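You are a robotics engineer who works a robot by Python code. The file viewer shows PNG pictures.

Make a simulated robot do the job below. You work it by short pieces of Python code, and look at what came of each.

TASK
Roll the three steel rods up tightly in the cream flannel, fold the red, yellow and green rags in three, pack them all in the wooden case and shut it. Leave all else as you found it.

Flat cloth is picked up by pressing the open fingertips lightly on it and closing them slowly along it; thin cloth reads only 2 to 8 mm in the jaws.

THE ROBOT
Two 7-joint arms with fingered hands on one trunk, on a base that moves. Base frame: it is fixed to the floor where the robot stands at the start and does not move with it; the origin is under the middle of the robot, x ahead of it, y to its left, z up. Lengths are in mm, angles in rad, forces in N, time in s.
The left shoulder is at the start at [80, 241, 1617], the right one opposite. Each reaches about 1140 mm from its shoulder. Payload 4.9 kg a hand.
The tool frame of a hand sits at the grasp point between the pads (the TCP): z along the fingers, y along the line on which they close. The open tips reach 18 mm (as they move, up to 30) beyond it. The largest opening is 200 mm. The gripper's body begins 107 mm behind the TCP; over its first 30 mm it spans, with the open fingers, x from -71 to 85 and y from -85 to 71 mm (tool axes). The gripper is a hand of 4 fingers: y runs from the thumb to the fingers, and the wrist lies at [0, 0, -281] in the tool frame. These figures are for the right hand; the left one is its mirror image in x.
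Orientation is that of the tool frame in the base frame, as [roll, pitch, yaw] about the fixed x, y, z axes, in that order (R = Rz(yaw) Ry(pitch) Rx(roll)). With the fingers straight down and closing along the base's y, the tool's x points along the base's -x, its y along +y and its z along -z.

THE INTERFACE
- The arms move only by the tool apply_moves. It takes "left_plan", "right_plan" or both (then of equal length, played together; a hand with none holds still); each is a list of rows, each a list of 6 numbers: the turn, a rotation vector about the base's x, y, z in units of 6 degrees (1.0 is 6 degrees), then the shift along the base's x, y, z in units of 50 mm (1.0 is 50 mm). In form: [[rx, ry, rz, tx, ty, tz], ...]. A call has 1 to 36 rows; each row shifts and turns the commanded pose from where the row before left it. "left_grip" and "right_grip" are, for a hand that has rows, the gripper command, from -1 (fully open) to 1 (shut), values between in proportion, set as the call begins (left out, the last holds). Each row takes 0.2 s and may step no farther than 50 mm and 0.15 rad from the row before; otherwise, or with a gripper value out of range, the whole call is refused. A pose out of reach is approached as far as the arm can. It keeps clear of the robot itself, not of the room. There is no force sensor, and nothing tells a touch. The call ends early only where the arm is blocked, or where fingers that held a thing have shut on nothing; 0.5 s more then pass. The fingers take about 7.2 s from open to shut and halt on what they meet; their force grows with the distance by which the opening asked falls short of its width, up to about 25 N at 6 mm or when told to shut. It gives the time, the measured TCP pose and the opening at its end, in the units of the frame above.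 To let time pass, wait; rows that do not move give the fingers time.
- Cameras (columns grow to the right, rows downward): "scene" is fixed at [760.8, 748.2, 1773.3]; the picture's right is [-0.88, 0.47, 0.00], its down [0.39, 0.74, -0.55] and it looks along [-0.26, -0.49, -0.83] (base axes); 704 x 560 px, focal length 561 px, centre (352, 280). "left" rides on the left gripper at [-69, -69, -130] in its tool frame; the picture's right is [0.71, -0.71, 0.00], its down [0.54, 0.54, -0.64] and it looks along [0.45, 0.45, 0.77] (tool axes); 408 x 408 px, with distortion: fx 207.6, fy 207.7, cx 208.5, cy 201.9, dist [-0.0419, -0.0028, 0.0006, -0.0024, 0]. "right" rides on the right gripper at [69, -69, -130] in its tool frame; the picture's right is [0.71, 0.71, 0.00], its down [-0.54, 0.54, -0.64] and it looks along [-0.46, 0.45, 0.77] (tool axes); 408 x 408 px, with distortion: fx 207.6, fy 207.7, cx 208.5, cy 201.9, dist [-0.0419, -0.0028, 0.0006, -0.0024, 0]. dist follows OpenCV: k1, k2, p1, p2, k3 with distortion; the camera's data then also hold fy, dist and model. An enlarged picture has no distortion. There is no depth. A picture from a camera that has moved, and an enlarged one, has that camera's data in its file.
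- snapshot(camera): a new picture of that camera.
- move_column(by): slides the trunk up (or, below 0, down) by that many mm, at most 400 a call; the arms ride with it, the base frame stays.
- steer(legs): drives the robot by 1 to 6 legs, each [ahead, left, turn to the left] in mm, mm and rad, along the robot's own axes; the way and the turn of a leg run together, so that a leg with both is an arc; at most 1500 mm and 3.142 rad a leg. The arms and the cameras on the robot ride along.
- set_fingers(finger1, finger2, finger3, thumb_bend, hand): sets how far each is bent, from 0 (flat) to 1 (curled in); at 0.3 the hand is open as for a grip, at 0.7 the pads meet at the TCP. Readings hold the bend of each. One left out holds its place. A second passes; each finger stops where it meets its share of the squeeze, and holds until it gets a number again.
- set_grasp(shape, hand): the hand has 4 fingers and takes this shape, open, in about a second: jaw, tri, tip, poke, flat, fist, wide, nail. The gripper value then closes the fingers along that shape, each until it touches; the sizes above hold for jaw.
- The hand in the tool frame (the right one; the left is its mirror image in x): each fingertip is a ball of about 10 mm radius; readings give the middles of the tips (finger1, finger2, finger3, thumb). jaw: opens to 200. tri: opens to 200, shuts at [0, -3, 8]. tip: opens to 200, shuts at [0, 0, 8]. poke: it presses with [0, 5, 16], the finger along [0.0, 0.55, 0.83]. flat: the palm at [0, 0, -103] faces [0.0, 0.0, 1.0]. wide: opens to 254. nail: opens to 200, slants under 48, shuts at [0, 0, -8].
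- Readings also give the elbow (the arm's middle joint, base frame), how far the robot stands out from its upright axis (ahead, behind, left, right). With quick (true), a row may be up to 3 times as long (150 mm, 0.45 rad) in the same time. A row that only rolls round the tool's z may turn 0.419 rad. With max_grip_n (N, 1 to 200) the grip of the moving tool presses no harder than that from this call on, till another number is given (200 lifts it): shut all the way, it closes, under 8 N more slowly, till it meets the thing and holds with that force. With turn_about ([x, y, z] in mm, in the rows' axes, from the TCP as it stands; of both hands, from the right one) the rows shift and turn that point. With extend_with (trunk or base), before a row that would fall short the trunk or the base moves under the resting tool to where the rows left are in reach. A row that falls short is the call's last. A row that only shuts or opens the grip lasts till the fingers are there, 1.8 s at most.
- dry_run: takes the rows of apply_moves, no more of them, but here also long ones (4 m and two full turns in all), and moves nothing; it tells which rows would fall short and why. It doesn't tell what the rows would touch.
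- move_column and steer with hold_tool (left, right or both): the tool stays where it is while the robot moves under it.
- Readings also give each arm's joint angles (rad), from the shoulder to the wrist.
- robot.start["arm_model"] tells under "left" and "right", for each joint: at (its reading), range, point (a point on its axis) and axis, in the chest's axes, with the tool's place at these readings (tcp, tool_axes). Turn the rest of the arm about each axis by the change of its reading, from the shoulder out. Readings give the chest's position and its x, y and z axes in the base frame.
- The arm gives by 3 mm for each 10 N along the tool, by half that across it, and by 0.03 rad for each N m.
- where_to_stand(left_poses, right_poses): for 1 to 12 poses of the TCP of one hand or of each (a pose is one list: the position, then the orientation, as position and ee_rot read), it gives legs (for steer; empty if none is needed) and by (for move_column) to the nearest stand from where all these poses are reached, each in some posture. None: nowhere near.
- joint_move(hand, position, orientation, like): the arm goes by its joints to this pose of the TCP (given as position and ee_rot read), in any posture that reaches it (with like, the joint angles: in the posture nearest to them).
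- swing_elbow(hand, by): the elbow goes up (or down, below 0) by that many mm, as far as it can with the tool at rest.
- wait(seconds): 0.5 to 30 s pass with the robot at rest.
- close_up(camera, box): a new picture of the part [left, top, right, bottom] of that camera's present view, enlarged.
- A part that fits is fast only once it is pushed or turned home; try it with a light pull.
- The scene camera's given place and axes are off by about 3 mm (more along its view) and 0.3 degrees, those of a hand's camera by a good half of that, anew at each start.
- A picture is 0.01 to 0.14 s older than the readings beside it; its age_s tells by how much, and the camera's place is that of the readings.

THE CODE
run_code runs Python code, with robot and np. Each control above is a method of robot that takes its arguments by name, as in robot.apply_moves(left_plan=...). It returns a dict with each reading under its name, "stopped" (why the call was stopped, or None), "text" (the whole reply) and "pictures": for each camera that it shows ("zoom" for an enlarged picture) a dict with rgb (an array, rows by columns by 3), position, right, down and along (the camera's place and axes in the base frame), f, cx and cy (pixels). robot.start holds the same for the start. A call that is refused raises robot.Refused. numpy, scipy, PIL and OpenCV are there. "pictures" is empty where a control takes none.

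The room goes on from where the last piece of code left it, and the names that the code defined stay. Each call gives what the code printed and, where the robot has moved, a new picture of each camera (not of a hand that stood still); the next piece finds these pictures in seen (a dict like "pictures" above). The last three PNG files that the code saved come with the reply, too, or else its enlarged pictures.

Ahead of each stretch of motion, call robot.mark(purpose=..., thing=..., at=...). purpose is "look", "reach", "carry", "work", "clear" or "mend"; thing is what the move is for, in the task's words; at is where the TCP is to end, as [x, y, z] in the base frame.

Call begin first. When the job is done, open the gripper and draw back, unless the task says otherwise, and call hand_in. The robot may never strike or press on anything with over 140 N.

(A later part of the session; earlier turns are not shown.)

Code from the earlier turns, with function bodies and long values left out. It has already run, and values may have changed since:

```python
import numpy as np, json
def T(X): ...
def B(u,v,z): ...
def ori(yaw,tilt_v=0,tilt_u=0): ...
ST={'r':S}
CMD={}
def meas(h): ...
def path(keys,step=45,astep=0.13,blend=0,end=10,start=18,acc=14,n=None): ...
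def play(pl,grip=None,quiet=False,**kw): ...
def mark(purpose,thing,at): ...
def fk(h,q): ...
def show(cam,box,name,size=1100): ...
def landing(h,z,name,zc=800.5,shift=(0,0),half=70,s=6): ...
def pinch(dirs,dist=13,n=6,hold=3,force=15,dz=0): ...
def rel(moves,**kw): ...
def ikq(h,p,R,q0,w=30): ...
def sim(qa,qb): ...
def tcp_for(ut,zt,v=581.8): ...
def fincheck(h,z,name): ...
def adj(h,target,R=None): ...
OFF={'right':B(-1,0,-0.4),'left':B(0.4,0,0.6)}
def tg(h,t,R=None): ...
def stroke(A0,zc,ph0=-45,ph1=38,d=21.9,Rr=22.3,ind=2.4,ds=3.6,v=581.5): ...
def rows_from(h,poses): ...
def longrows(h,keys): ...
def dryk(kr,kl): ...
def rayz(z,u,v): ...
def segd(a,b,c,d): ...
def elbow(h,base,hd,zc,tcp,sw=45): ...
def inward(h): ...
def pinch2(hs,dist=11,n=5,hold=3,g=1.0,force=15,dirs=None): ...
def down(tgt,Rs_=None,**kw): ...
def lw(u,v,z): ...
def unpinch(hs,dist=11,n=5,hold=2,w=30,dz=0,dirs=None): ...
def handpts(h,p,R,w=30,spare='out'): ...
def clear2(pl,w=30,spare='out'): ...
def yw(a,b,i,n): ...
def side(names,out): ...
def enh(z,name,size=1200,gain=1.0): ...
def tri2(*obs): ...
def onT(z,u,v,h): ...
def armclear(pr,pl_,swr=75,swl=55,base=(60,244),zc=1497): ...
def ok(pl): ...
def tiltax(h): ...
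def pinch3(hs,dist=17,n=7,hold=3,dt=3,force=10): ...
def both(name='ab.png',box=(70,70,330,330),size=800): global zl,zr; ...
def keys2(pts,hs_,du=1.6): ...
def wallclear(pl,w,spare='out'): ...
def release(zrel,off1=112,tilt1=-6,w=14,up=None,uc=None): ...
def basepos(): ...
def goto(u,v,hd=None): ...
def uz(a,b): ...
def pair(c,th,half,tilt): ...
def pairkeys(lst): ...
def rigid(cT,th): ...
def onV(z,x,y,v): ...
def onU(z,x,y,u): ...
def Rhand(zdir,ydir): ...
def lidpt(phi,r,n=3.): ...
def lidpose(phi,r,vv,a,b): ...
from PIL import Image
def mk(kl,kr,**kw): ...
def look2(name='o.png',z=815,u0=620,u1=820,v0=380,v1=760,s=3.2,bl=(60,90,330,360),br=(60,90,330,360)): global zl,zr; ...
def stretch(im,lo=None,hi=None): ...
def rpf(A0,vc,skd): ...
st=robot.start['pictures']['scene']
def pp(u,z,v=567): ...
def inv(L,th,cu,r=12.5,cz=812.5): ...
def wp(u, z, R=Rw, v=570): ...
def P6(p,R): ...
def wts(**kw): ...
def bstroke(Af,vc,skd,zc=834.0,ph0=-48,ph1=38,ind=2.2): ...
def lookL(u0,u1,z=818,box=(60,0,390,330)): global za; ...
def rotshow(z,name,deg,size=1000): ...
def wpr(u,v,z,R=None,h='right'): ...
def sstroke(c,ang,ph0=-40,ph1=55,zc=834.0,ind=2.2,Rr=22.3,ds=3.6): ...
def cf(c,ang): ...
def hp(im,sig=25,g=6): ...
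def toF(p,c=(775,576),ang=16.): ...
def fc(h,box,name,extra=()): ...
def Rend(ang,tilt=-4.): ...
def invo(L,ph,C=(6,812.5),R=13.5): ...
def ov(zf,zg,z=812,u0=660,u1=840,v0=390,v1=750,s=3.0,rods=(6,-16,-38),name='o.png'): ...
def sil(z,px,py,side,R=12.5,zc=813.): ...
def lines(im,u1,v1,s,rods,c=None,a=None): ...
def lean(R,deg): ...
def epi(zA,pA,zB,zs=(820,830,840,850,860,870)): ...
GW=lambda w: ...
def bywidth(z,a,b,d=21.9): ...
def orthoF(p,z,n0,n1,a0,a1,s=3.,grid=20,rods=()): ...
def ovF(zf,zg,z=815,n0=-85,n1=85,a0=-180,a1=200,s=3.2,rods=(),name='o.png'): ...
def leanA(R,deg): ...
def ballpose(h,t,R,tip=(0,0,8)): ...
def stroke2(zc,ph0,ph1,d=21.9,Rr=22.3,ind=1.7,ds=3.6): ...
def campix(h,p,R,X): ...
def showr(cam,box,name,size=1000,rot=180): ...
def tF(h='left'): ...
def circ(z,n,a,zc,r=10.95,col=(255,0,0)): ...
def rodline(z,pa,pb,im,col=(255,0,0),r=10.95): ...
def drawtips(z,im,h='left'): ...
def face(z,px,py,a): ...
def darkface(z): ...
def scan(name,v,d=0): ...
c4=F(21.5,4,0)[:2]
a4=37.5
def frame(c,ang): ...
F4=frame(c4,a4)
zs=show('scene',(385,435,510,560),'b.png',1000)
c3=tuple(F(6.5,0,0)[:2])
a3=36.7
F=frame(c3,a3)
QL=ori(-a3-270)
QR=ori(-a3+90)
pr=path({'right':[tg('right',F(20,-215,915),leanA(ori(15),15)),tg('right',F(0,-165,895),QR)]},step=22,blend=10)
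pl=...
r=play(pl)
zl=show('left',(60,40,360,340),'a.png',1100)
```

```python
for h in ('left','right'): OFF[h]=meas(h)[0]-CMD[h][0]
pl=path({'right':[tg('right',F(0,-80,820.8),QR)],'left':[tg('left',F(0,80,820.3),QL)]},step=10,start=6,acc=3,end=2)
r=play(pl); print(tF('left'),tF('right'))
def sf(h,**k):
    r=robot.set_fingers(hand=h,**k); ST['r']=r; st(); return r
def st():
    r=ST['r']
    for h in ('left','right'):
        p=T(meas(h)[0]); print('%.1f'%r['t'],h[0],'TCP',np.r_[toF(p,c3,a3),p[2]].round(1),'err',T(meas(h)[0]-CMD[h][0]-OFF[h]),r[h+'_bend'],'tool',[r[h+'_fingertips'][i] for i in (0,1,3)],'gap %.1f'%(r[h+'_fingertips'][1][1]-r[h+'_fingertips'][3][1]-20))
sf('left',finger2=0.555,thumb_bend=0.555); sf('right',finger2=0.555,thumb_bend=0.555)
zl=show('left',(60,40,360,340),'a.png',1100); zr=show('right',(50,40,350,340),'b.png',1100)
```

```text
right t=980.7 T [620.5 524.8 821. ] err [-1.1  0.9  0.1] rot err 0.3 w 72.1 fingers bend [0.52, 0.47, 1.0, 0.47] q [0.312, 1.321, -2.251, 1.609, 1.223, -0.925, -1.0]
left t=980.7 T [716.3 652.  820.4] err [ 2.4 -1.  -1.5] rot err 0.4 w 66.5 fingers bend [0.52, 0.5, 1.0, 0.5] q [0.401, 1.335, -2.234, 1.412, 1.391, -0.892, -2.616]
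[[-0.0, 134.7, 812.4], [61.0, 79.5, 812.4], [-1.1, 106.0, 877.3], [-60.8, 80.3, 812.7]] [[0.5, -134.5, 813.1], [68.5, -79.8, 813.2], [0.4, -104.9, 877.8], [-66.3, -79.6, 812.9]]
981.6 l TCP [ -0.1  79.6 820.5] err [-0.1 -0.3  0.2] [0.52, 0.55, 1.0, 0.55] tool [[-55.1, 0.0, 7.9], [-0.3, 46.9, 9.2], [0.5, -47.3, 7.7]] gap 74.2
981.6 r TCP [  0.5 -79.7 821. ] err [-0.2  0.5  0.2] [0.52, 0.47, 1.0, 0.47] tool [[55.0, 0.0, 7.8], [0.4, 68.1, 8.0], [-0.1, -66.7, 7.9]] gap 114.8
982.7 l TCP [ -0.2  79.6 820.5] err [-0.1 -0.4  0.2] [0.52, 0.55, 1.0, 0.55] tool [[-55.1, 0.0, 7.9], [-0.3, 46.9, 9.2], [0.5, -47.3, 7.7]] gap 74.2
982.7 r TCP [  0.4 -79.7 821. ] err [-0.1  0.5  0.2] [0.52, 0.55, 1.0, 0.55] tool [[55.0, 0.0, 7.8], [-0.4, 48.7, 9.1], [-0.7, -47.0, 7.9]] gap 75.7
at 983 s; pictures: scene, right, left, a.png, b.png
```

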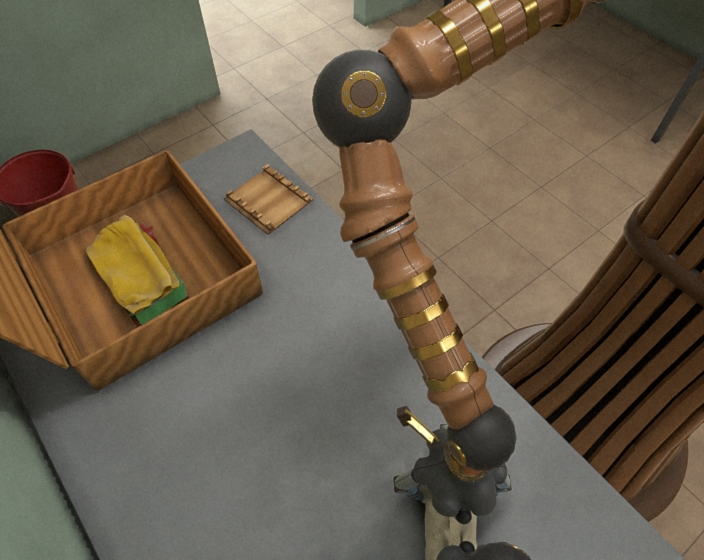

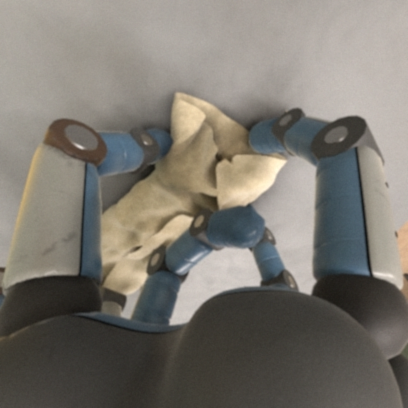

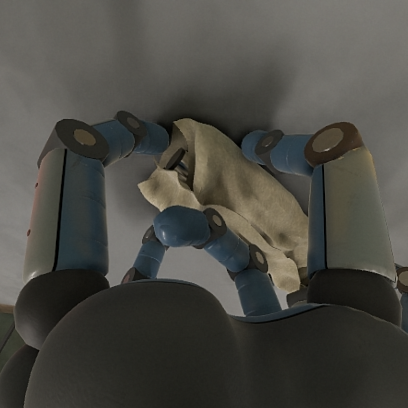

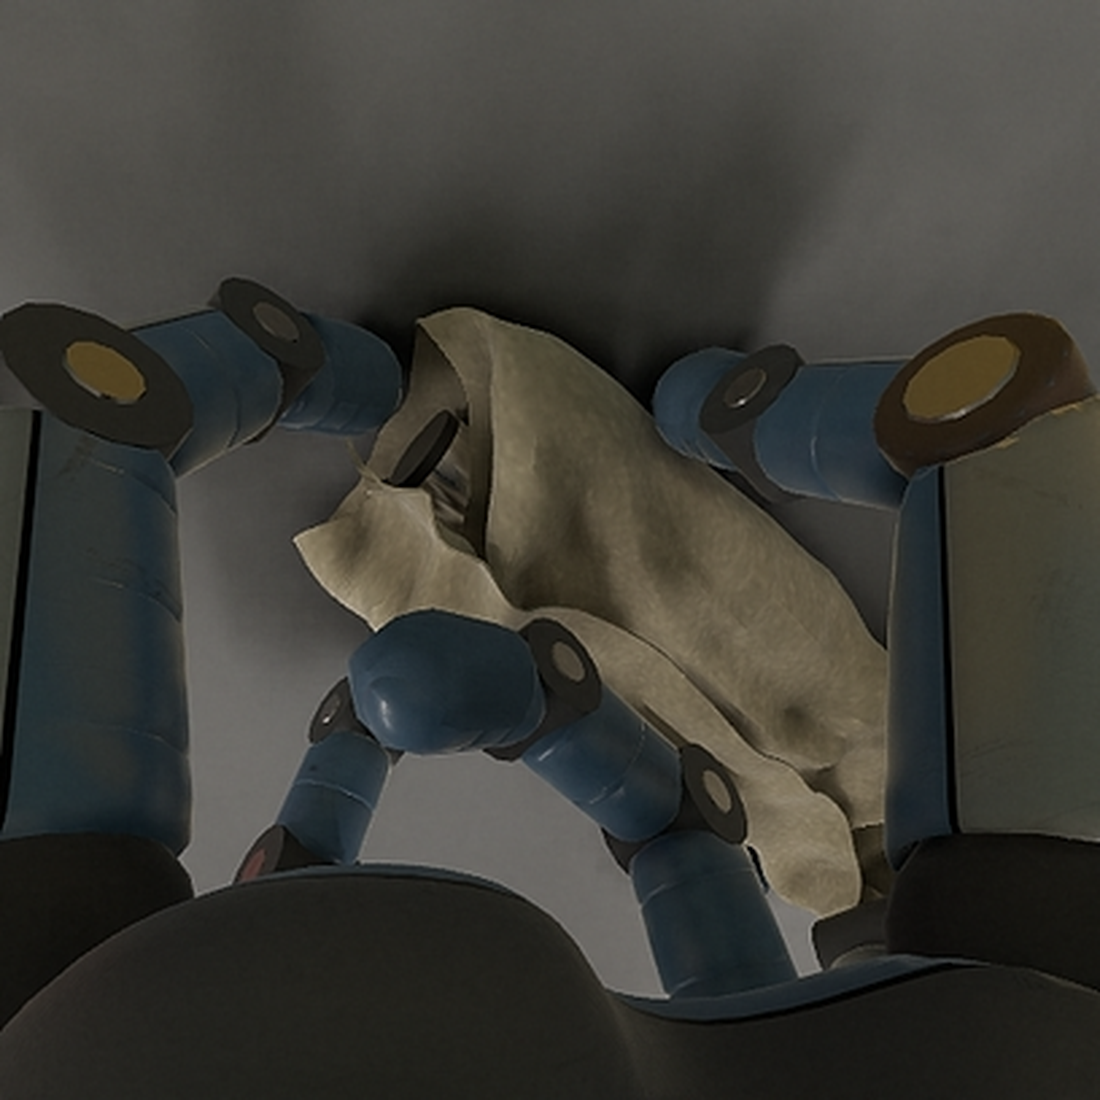

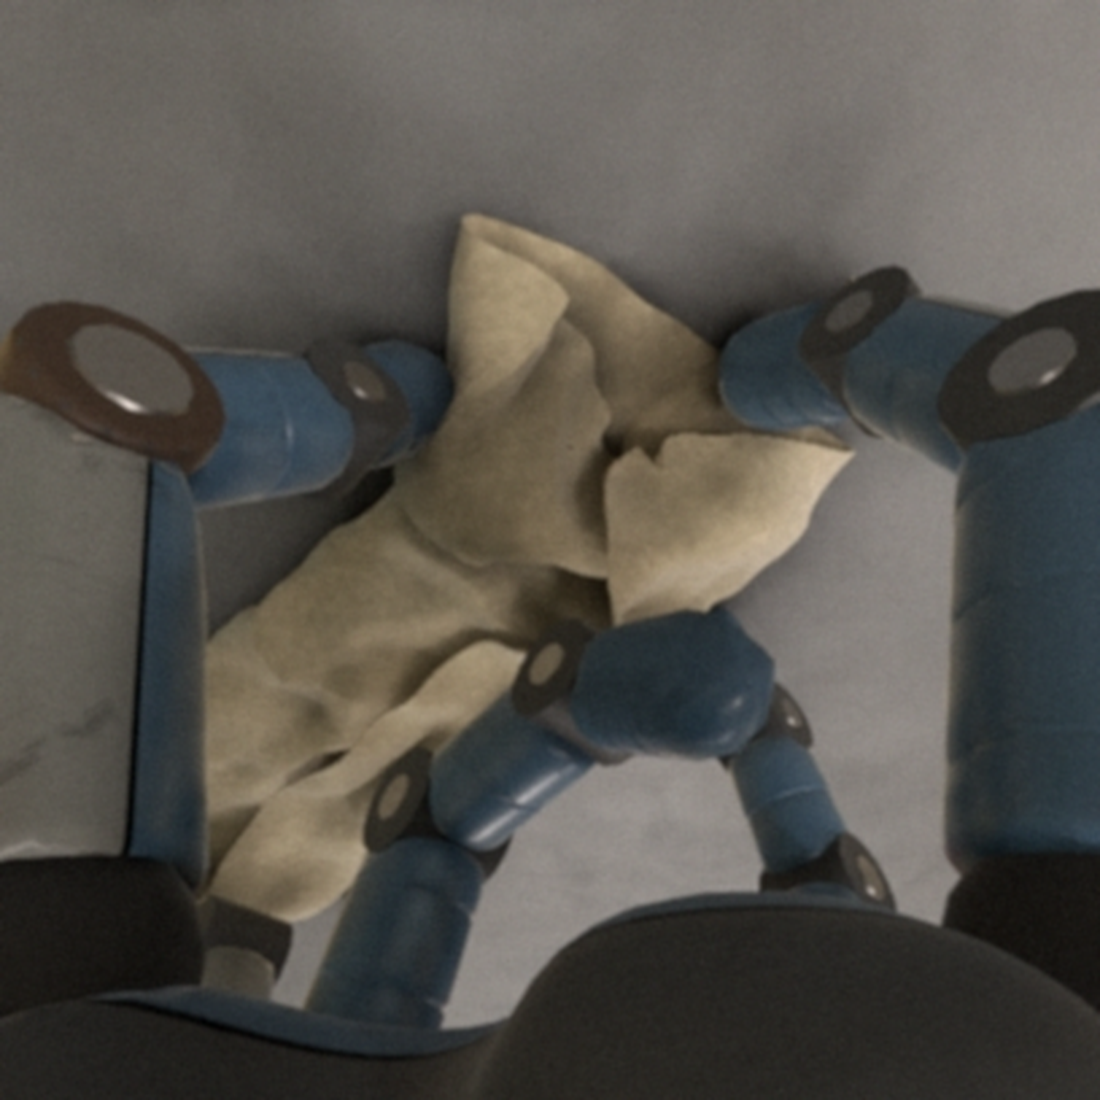

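```python
z1=show('left',(140,115,220,195),'a.png',1000)
im=Image.open('a.png').convert('RGB'); g=np.asarray(im).astype(float)/255; im=Image.fromarray((g**0.6*255).astype(np.uint8)); rodline(z1,(0,113,813),(0,-87,813),im); drawtips(z1,im); im.save('a.png')
sf('left',finger2=0.566,thumb_bend=0.566); sf('right',finger2=0.569,thumb_bend=0.566)
z1=show('left',(140,115,220,195),'b.png',1000)
im=Image.open('b.png').convert('RGB'); g=np.asarray(im).astype(float)/255; im=Image.fromarray((g**0.6*255).astype(np.uint8)); rodline(z1,(0,113,813),(0,-87,813),im); drawtips(z1,im); im.save('b.png')
```

```text
983.6 l TCP [ -0.2  79.6 820.5] err [-0.1 -0.4  0.2] [0.52, 0.56, 1.0, 0.56] tool [[-55.1, 0.0, 7.9], [-0.2, 45.3, 8.4], [0.4, -44.9, 8.3]] gap 70.2
983.6 r TCP [  0.4 -79.7 821. ] err [-0.1  0.5  0.2] [0.52, 0.55, 1.0, 0.55] tool [[55.0, 0.0, 7.8], [-0.4, 48.7, 9.1], [-0.7, -47.0, 7.9]] gap 75.7
984.5 l TCP [ -0.2  79.6 820.5] err [-0.1 -0.4  0.2] [0.52, 0.56, 1.0, 0.56] tool [[-55.1, 0.0, 7.9], [-0.2, 45.3, 8.4], [0.4, -44.9, 8.3]] gap 70.2
984.5 r TCP [  0.4 -79.7 821. ] err [-0.1  0.5  0.2] [0.52, 0.56, 1.0, 0.56] tool [[55.0, 0.0, 7.8], [0.2, 44.7, 9.0], [-0.6, -45.1, 9.5]] gap 69.8
at 985 s; pictures: scene, a.png, b.png
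```

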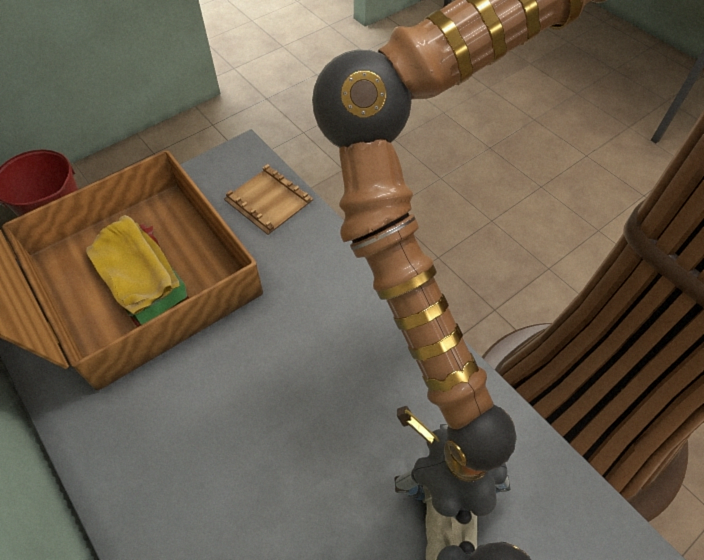

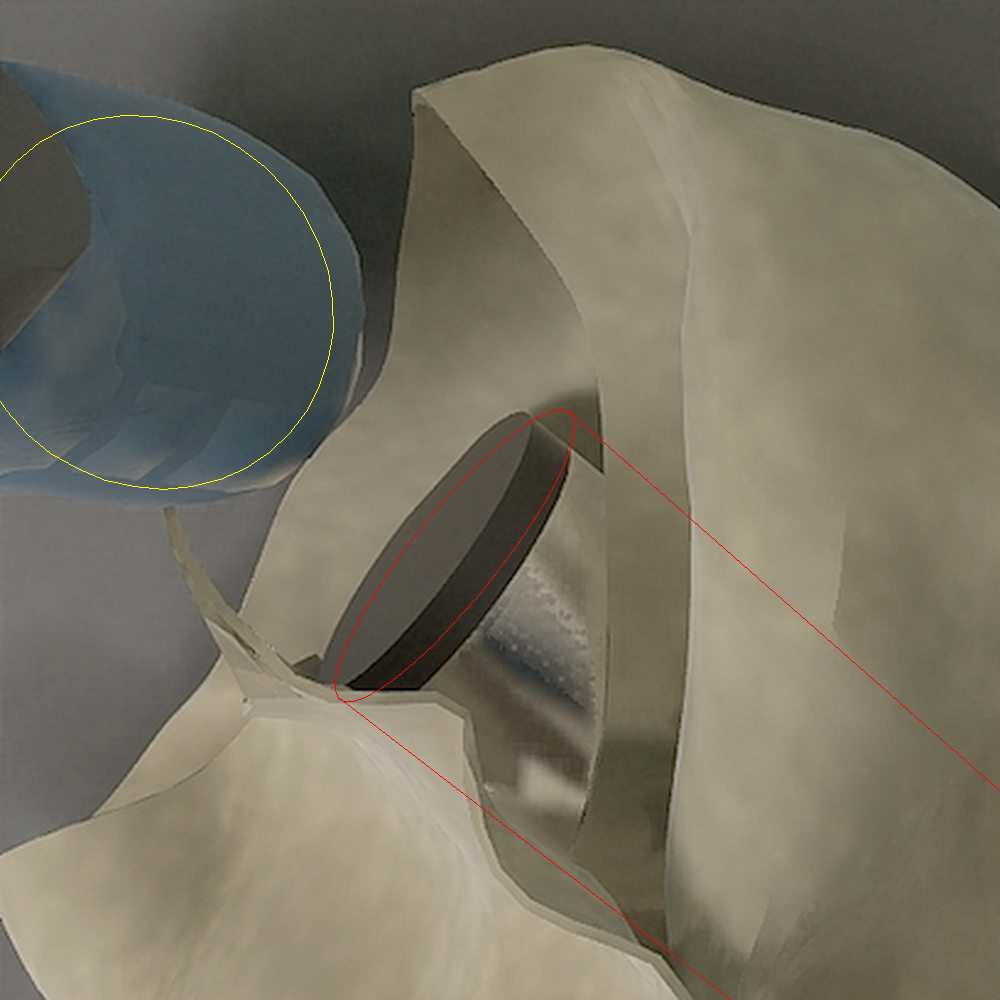

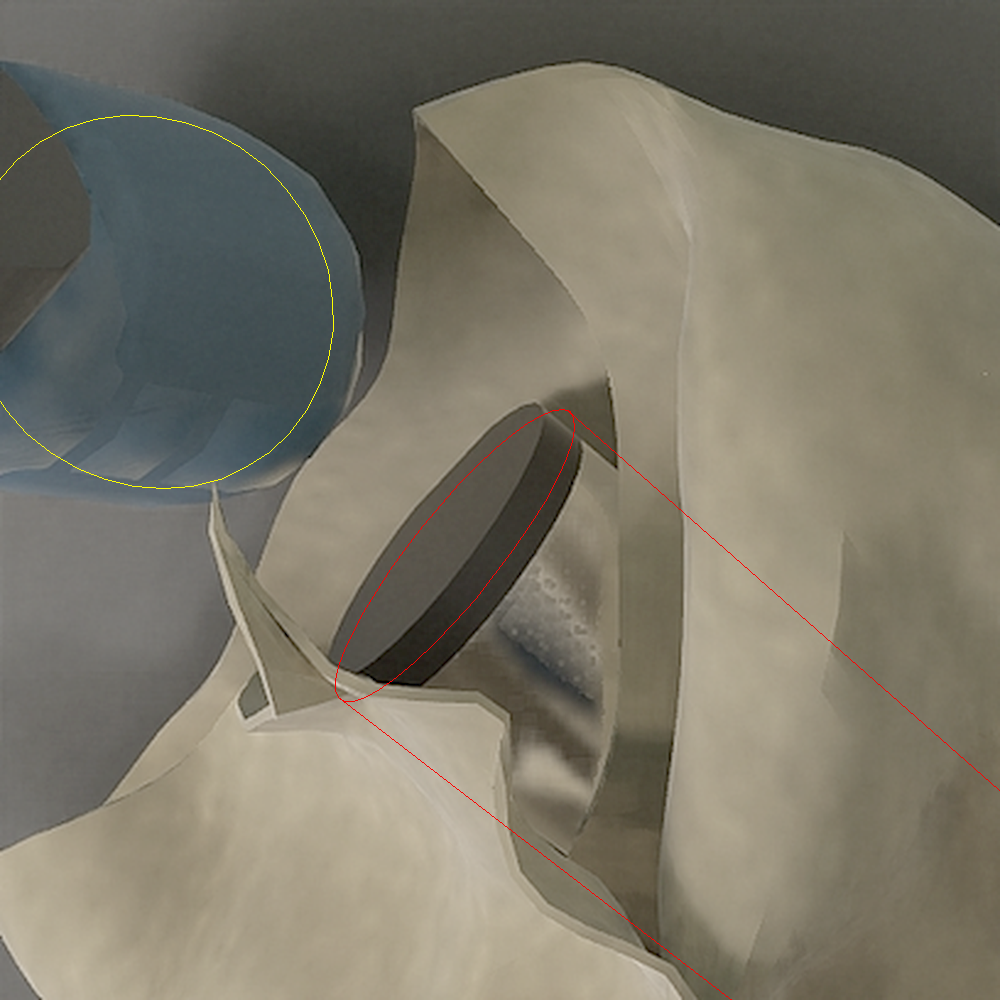

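```python
sf('left',finger1=0.625)
z1=show('left',(140,115,240,215),'a.png',1000)
sf('right',finger1=0.625)
r=robot.wait(seconds=0.5); ST['r']=r; st()
z1=show('left',(140,115,240,215),'a.png',1000)
im=Image.open('a.png').convert('RGB'); g=np.asarray(im).astype(float)/255; im=Image.fromarray((g**0.6*255).astype(np.uint8)); drawtips(z1,im); im.save('a.png')
zr=show('right',(120,70,300,250),'b.png',1000)
```

```text
985.5 l TCP [ -0.7  81.6 823.1] err [1.5 0.9 2.8] [0.55, 0.56, 1.0, 0.56] tool [[-46.0, 0.8, 12.2], [-0.2, 45.3, 8.4], [0.0, -44.2, 7.7]] gap 69.5
985.5 r TCP [  1.  -79.9 820.8] err [-0.8  0.7  0. ] [0.52, 0.56, 1.0, 0.56] tool [[55.0, 0.0, 7.8], [0.2, 44.7, 9.0], [-0.6, -45.1, 9.5]] gap 69.8
986.6 l TCP [ -0.7  81.5 822.9] err [1.5 0.8 2.6] [0.56, 0.56, 1.0, 0.56] tool [[-42.5, 0.0, 12.2], [-0.2, 45.3, 8.4], [0.0, -44.2, 7.7]] gap 69.5
986.6 r TCP [  0.2 -80.2 821.3] err [-0.3 -0.1  0.5] [0.61, 0.56, 1.0, 0.56] tool [[33.3, -0.4, 8.8], [0.2, 44.7, 9.0], [0.0, -44.8, 8.4]] gap 69.5
987.2 l TCP [ -0.7  81.5 823. ] err [1.5 0.8 2.7] [0.56, 0.56, 1.0, 0.56] tool [[-42.5, 0.0, 12.2], [-0.2, 45.3, 8.4], [0.0, -44.2, 7.7]] gap 69.5
987.2 r TCP [  0.3 -80.2 821.1] err [-0.4  0.   0.3] [0.62, 0.56, 1.0, 0.56] tool [[31.6, -0.4, 8.3], [0.2, 44.7, 9.0], [0.0, -44.8, 8.4]] gap 69.5
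at 987 s; pictures: scene, right, left, a.png, b.png
```

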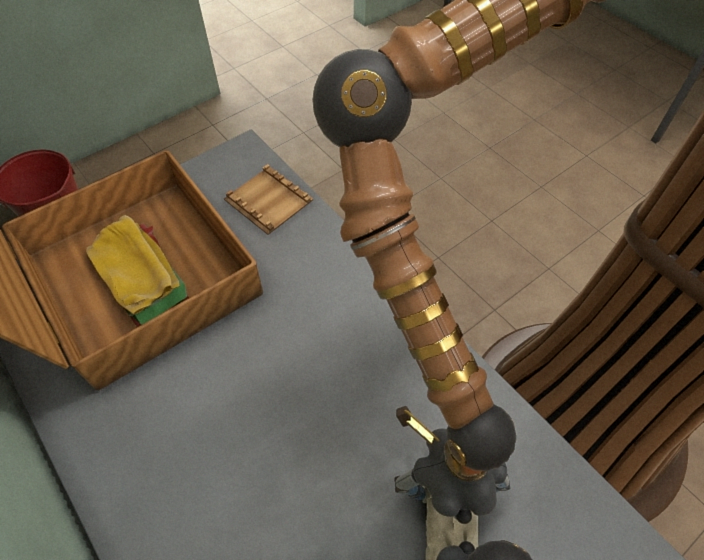

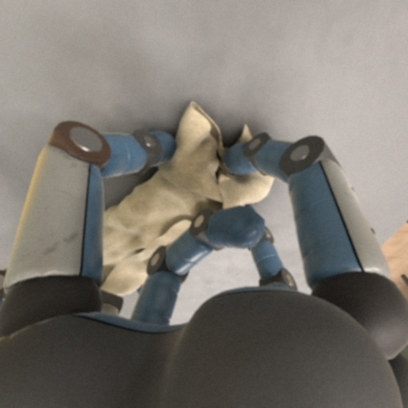

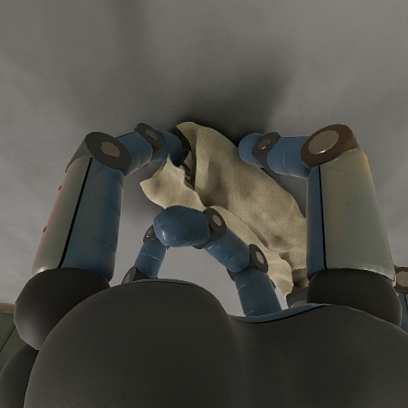

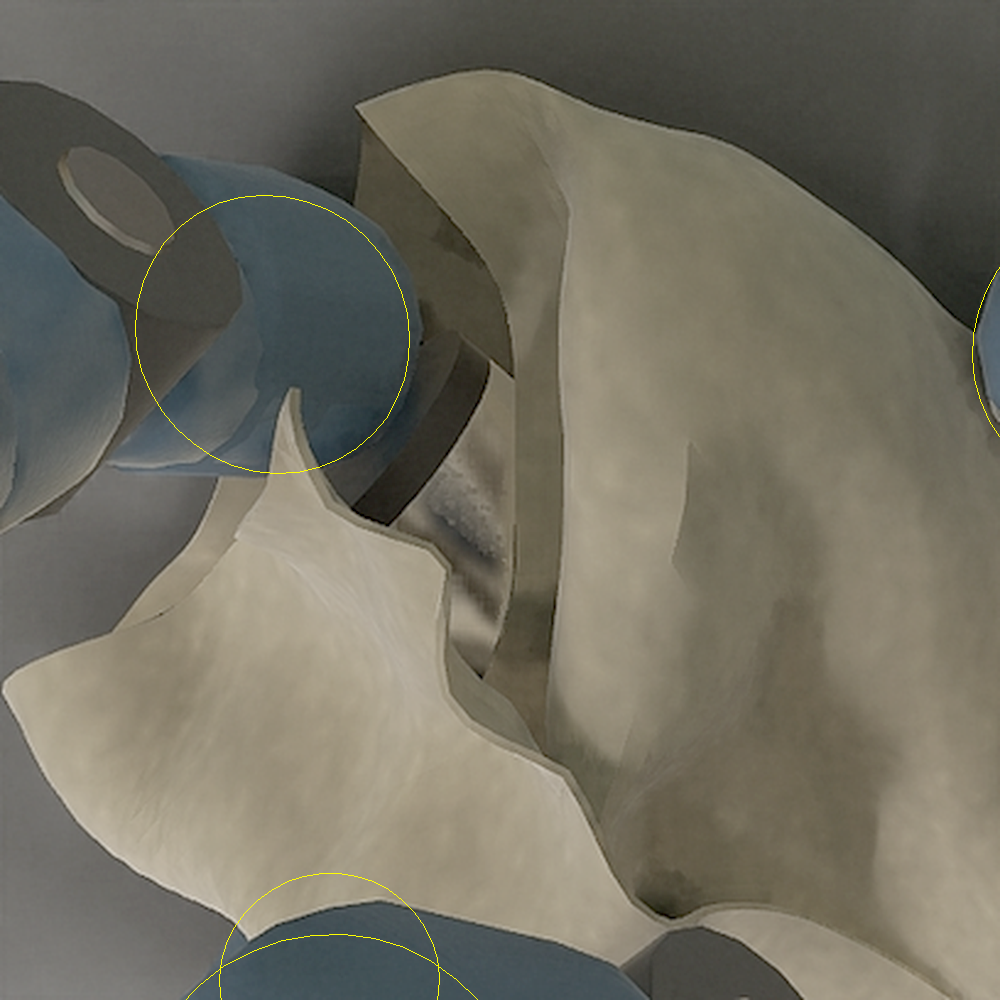

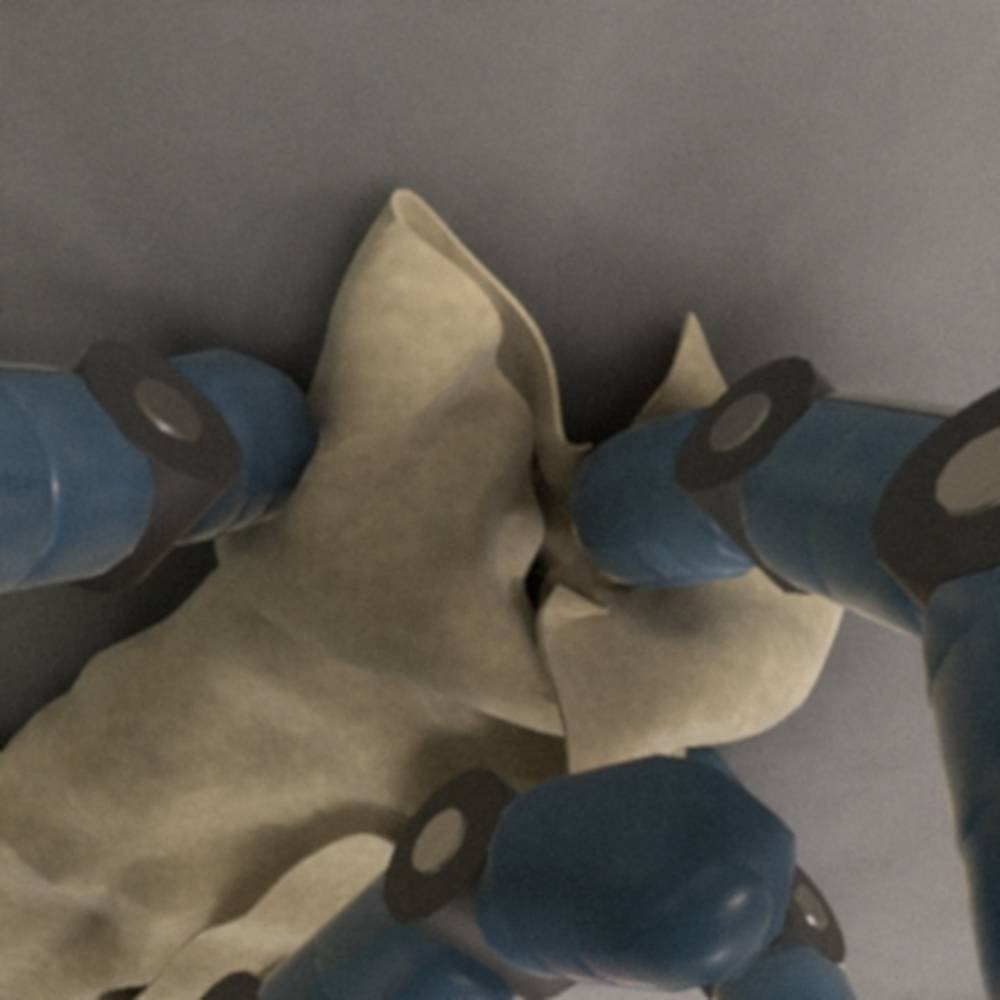

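```python
r=play(rel({'left':[(0,0,3.5)]},n=2),quiet=True); st()
sf('left',finger1=0.625)
z1=show('left',(140,115,240,215),'a.png',1000)
im=Image.open('a.png').convert('RGB'); g=np.asarray(im).astype(float)/255; im=Image.fromarray((g**0.6*255).astype(np.uint8)); drawtips(z1,im); im.save('a.png')
```

```text
988.1 l TCP [ -0.2  79.6 823.6] err [-0.  -0.5 -0.2] [0.58, 0.56, 1.0, 0.56] tool [[-38.0, 0.4, 12.9], [-0.2, 45.3, 8.4], [0.0, -44.2, 7.7]] gap 69.5
988.1 r TCP [  0.1 -80.1 821.1] err [-0.2  0.   0.3] [0.62, 0.56, 1.0, 0.56] tool [[31.6, -0.4, 8.3], [0.2, 44.7, 9.0], [0.0, -44.8, 8.4]] gap 69.5
989.5 l TCP [ -0.3  79.5 823.8] err [-0.1 -0.6  0. ] [0.61, 0.56, 1.0, 0.56] tool [[-32.0, -0.5, 7.5], [-0.2, 45.3, 8.4], [0.2, -44.8, 8.1]] gap 70.1
989.5 r TCP [  0.1 -80.1 821.1] err [-0.2  0.   0.3] [0.61, 0.56, 1.0, 0.56] tool [[31.6, -0.4, 8.3], [0.2, 44.7, 9.0], [0.0, -44.8, 8.4]] gap 69.5
at 990 s; pictures: scene, left, a.png
```

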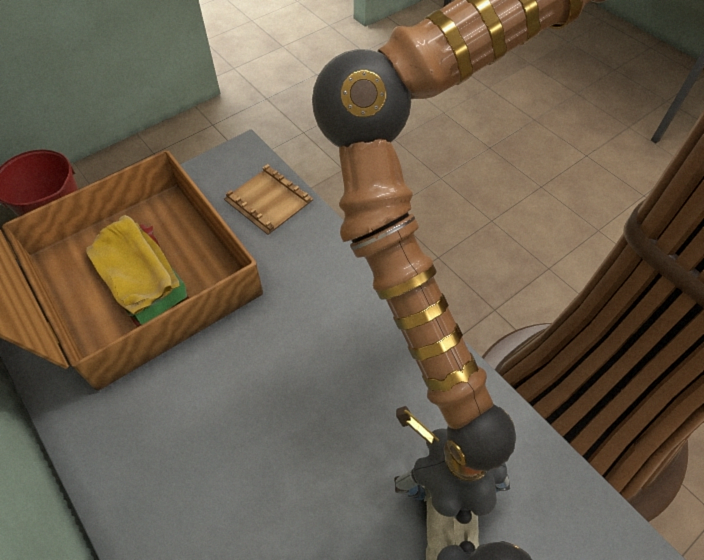

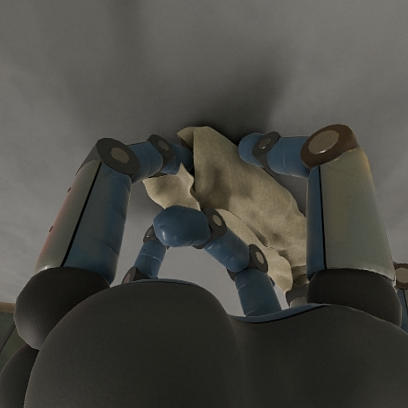

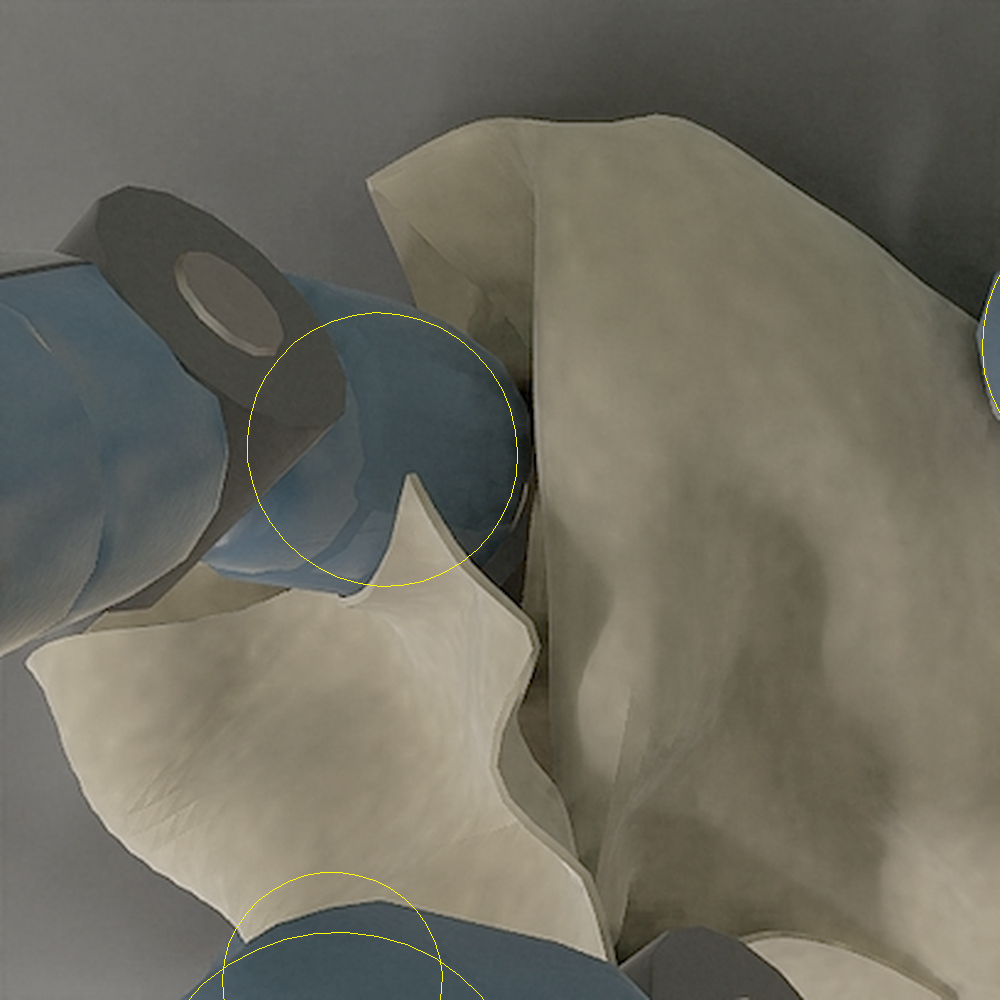

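```python
r=play(rel({'right':[(0,0,3.0)]},n=2),quiet=True)
sf('right',finger1=0.67); sf('left',finger1=0.67)
print(tF('left'),tF('right'))
z1=show('left',(140,115,240,215),'a.png',1000)
zr=show('right',(120,70,300,250),'b.png',1000)
```

```text
991.8 l TCP [ -0.1  81.3 823.8] err [0.9 1.  0. ] [0.62, 0.56, 1.0, 0.56] tool [[-30.8, -1.5, 8.5], [-0.2, 45.3, 8.4], [0.2, -44.8, 8.1]] gap 70.1
991.8 r TCP [  0.6 -81.4 824.2] err [-1.3 -0.8  0.4] [0.63, 0.56, 1.0, 0.56] tool [[25.4, -0.2, 10.9], [0.2, 44.7, 9.0], [0.0, -44.8, 8.4]] gap 69.5
992.8 l TCP [ -0.6  81.6 825.2] err [1.4 0.9 1.4] [0.6, 0.56, 1.0, 0.56] tool [[-30.4, 1.5, 13.2], [-0.2, 45.3, 8.4], [0.2, -44.8, 8.1]] gap 70.1
992.8 r TCP [  0.6 -81.7 824.3] err [-1.5 -1.   0.5] [0.63, 0.56, 1.0, 0.56] tool [[25.4, -0.2, 10.9], [0.2, 44.7, 9.0], [0.0, -44.8, 8.4]] gap 69.5
[[1.1, 112.0, 812.2], [44.7, 81.6, 816.9], [-1.2, 107.5, 882.3], [-45.4, 81.6, 817.0]] [[0.3, -107.1, 813.5], [45.3, -82.2, 815.5], [0.3, -106.6, 881.3], [-44.2, -81.4, 815.7]]
at 993 s; pictures: scene, right, a.png, b.png
```

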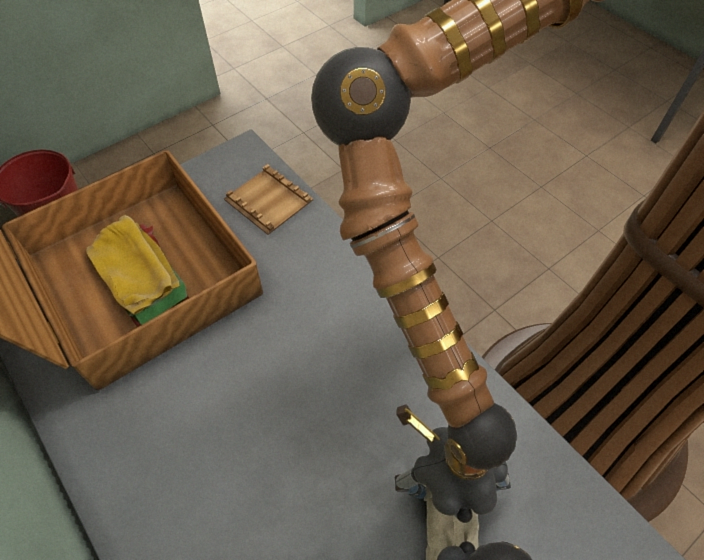

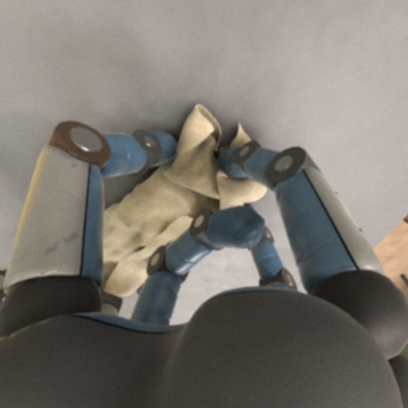

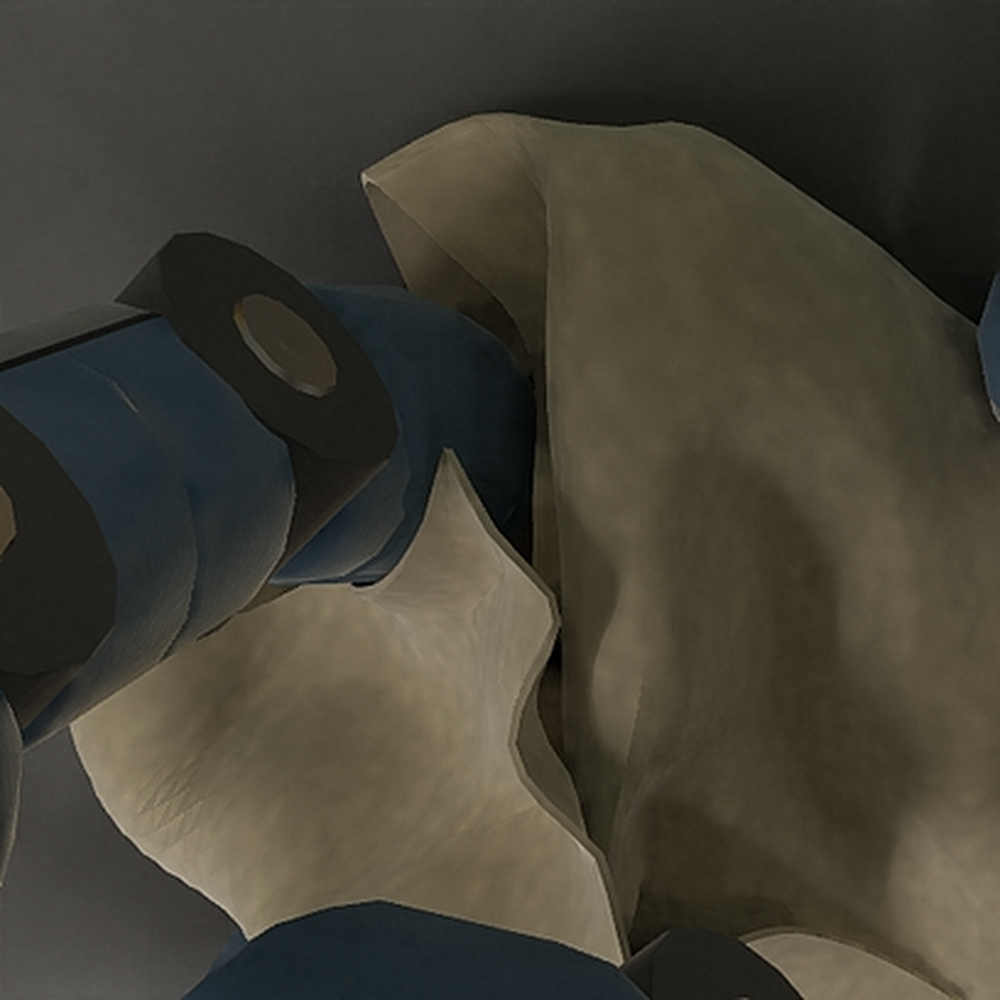

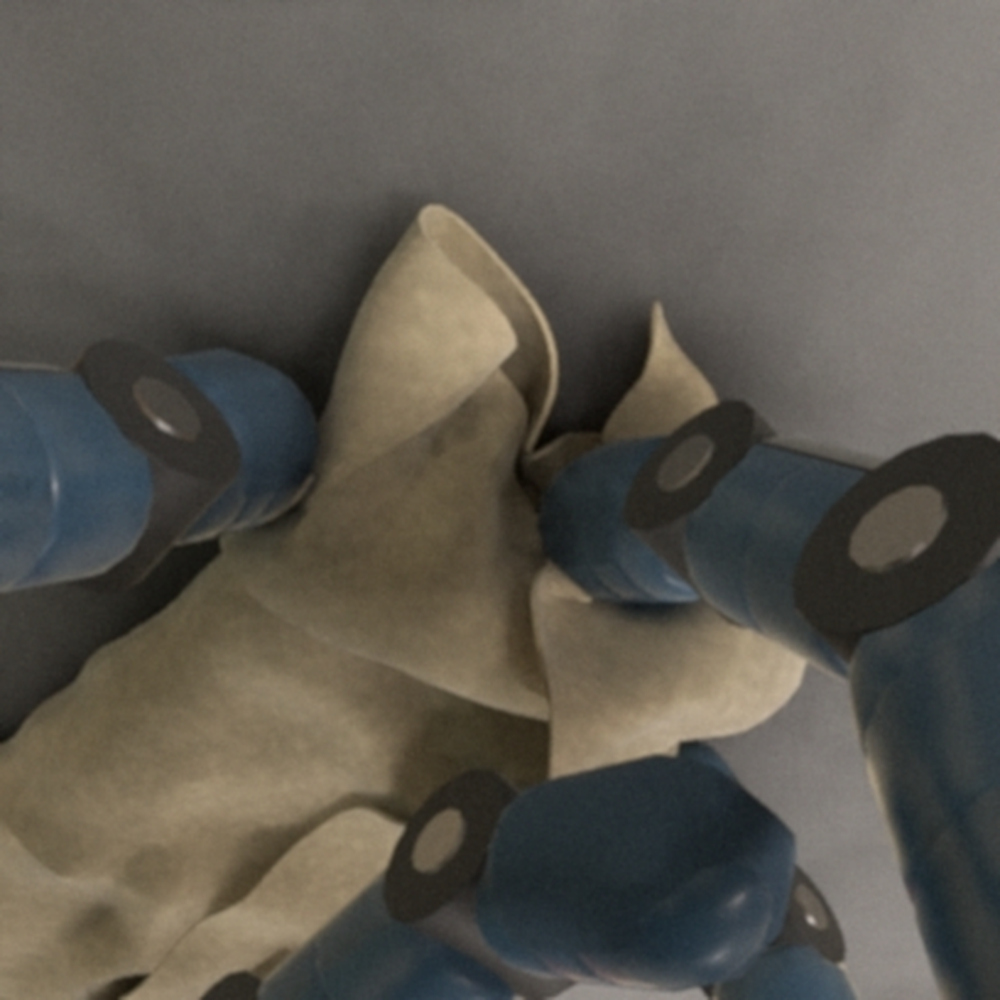

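```python
st()
```

```text
992.8 l TCP [ -0.6  81.6 825.2] err [1.4 0.9 1.4] [0.6, 0.56, 1.0, 0.56] tool [[-30.4, 1.5, 13.2], [-0.2, 45.3, 8.4], [0.2, -44.8, 8.1]] gap 70.1
992.8 r TCP [  0.6 -81.7 824.3] err [-1.5 -1.   0.5] [0.63, 0.56, 1.0, 0.56] tool [[25.4, -0.2, 10.9], [0.2, 44.7, 9.0], [0.0, -44.8, 8.4]] gap 69.5
at 993 s; pictures: none, as the robot has not moved
```

```python
show('scene',[0,0,704,560],'s.png',1000)
show('left',[0,0,408,408],'l.png',900)
show('right',[0,0,408,408],'r.png',900)
print(tF('left'),tF('right'))
```

```text
[[1.1, 112.0, 812.2], [44.7, 81.6, 816.9], [-1.2, 107.5, 882.3], [-45.4, 81.6, 817.0]] [[0.3, -107.1, 813.5], [45.3, -82.2, 815.5], [0.3, -106.6, 881.3], [-44.2, -81.4, 815.7]]
at 993 s; pictures: s.png, l.png, r.png
```

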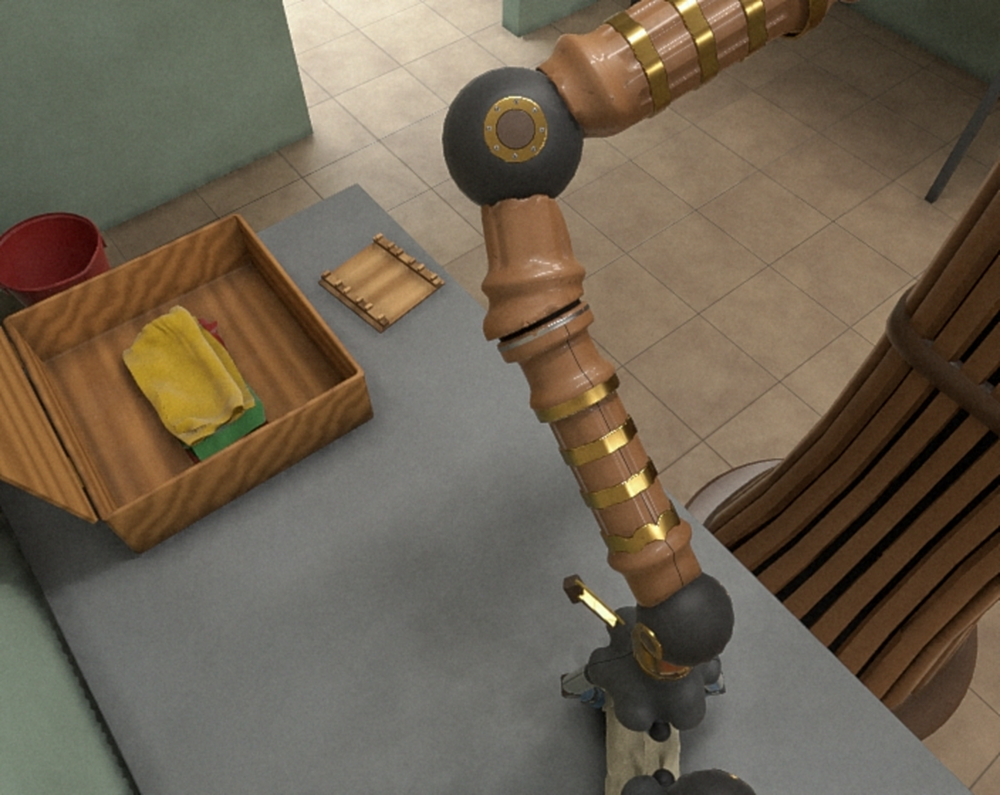

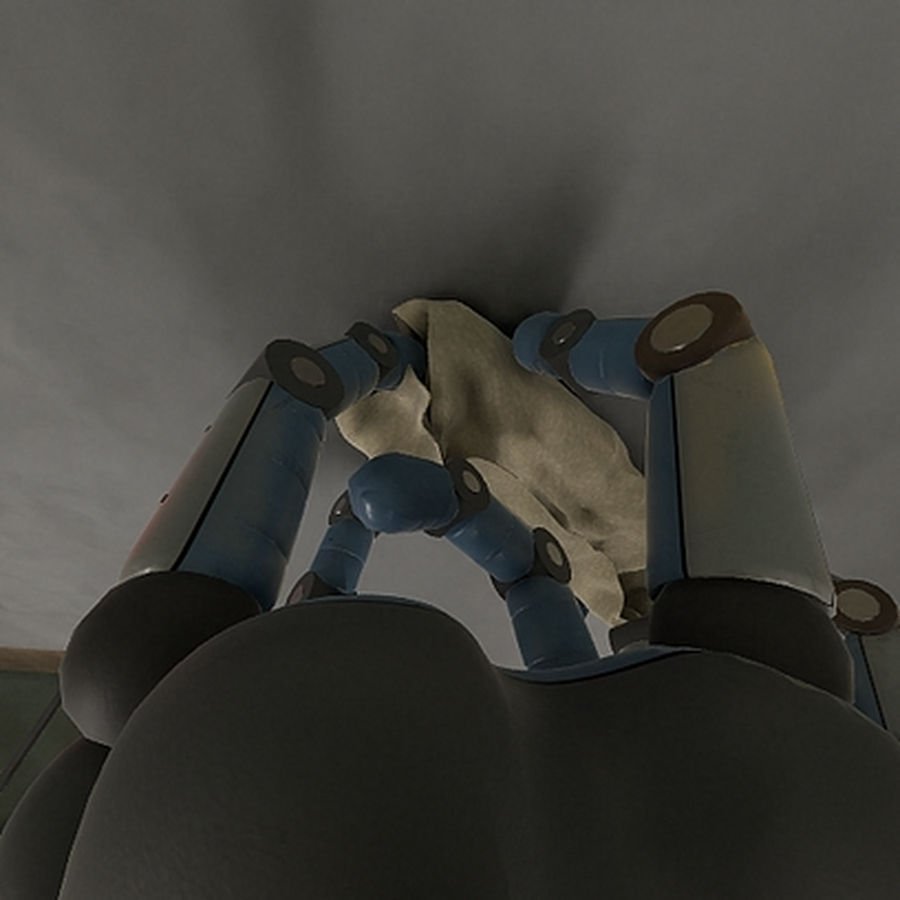

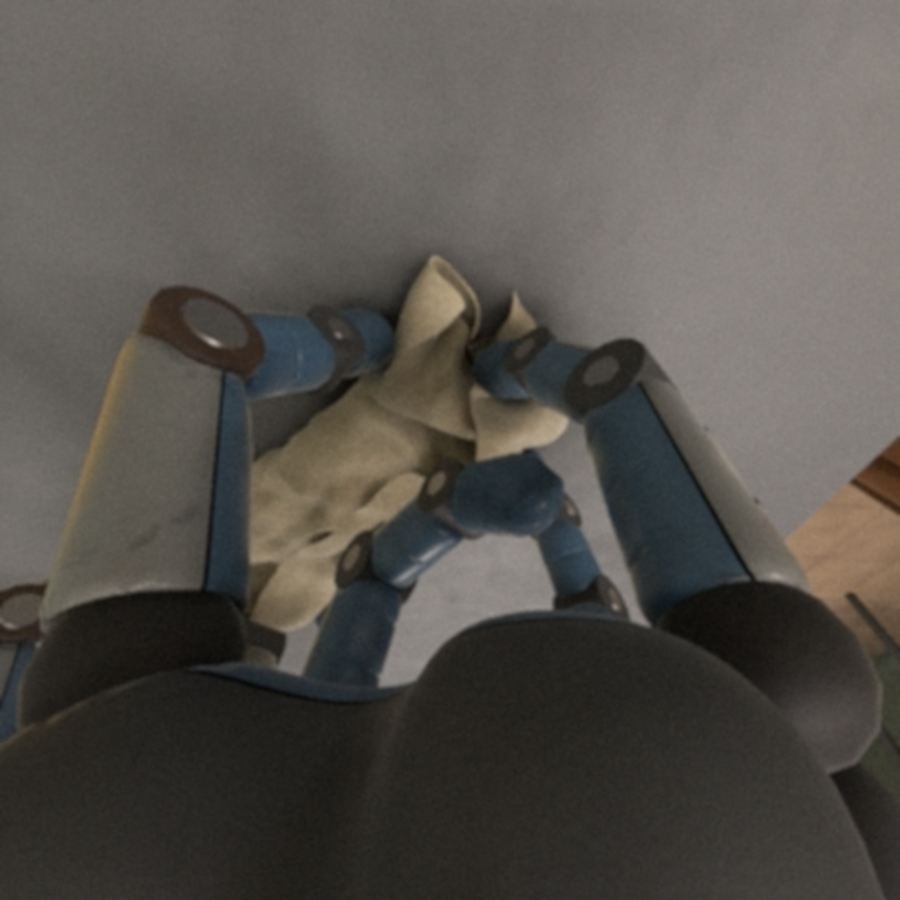

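```python
mark('work','roll of steel rods in the cream flannel',CMD['left'][0]+B(0,0,8))
r=play(rel({'left':[(0,0,8)],'right':[(0,0,8)]},n=4),quiet=True)
st()
a=np.array(tF('left')[0]);b=np.array(tF('right')[0]);print(a,b,np.linalg.norm(a-b))
```

```text
993.9 l TCP [ -0.   81.4 831.3] err [ 0.8  1.1 -0.5] [0.6, 0.56, 1.0, 0.56] tool [[-31.4, 0.6, 14.6], [-0.2, 45.3, 8.4], [0.2, -44.8, 8.1]] gap 70.1
993.9 r TCP [  0.4 -81.1 831.1] err [-1.  -0.7 -0.7] [0.63, 0.56, 1.0, 0.56] tool [[25.4, -0.2, 10.9], [0.2, 44.7, 9.0], [0.0, -44.8, 8.4]] gap 69.5
[  0.8 112.8 816.8] [   0.1 -106.6  820.3] 219.42903180755275
at 994 s; pictures: scene, right, left
```

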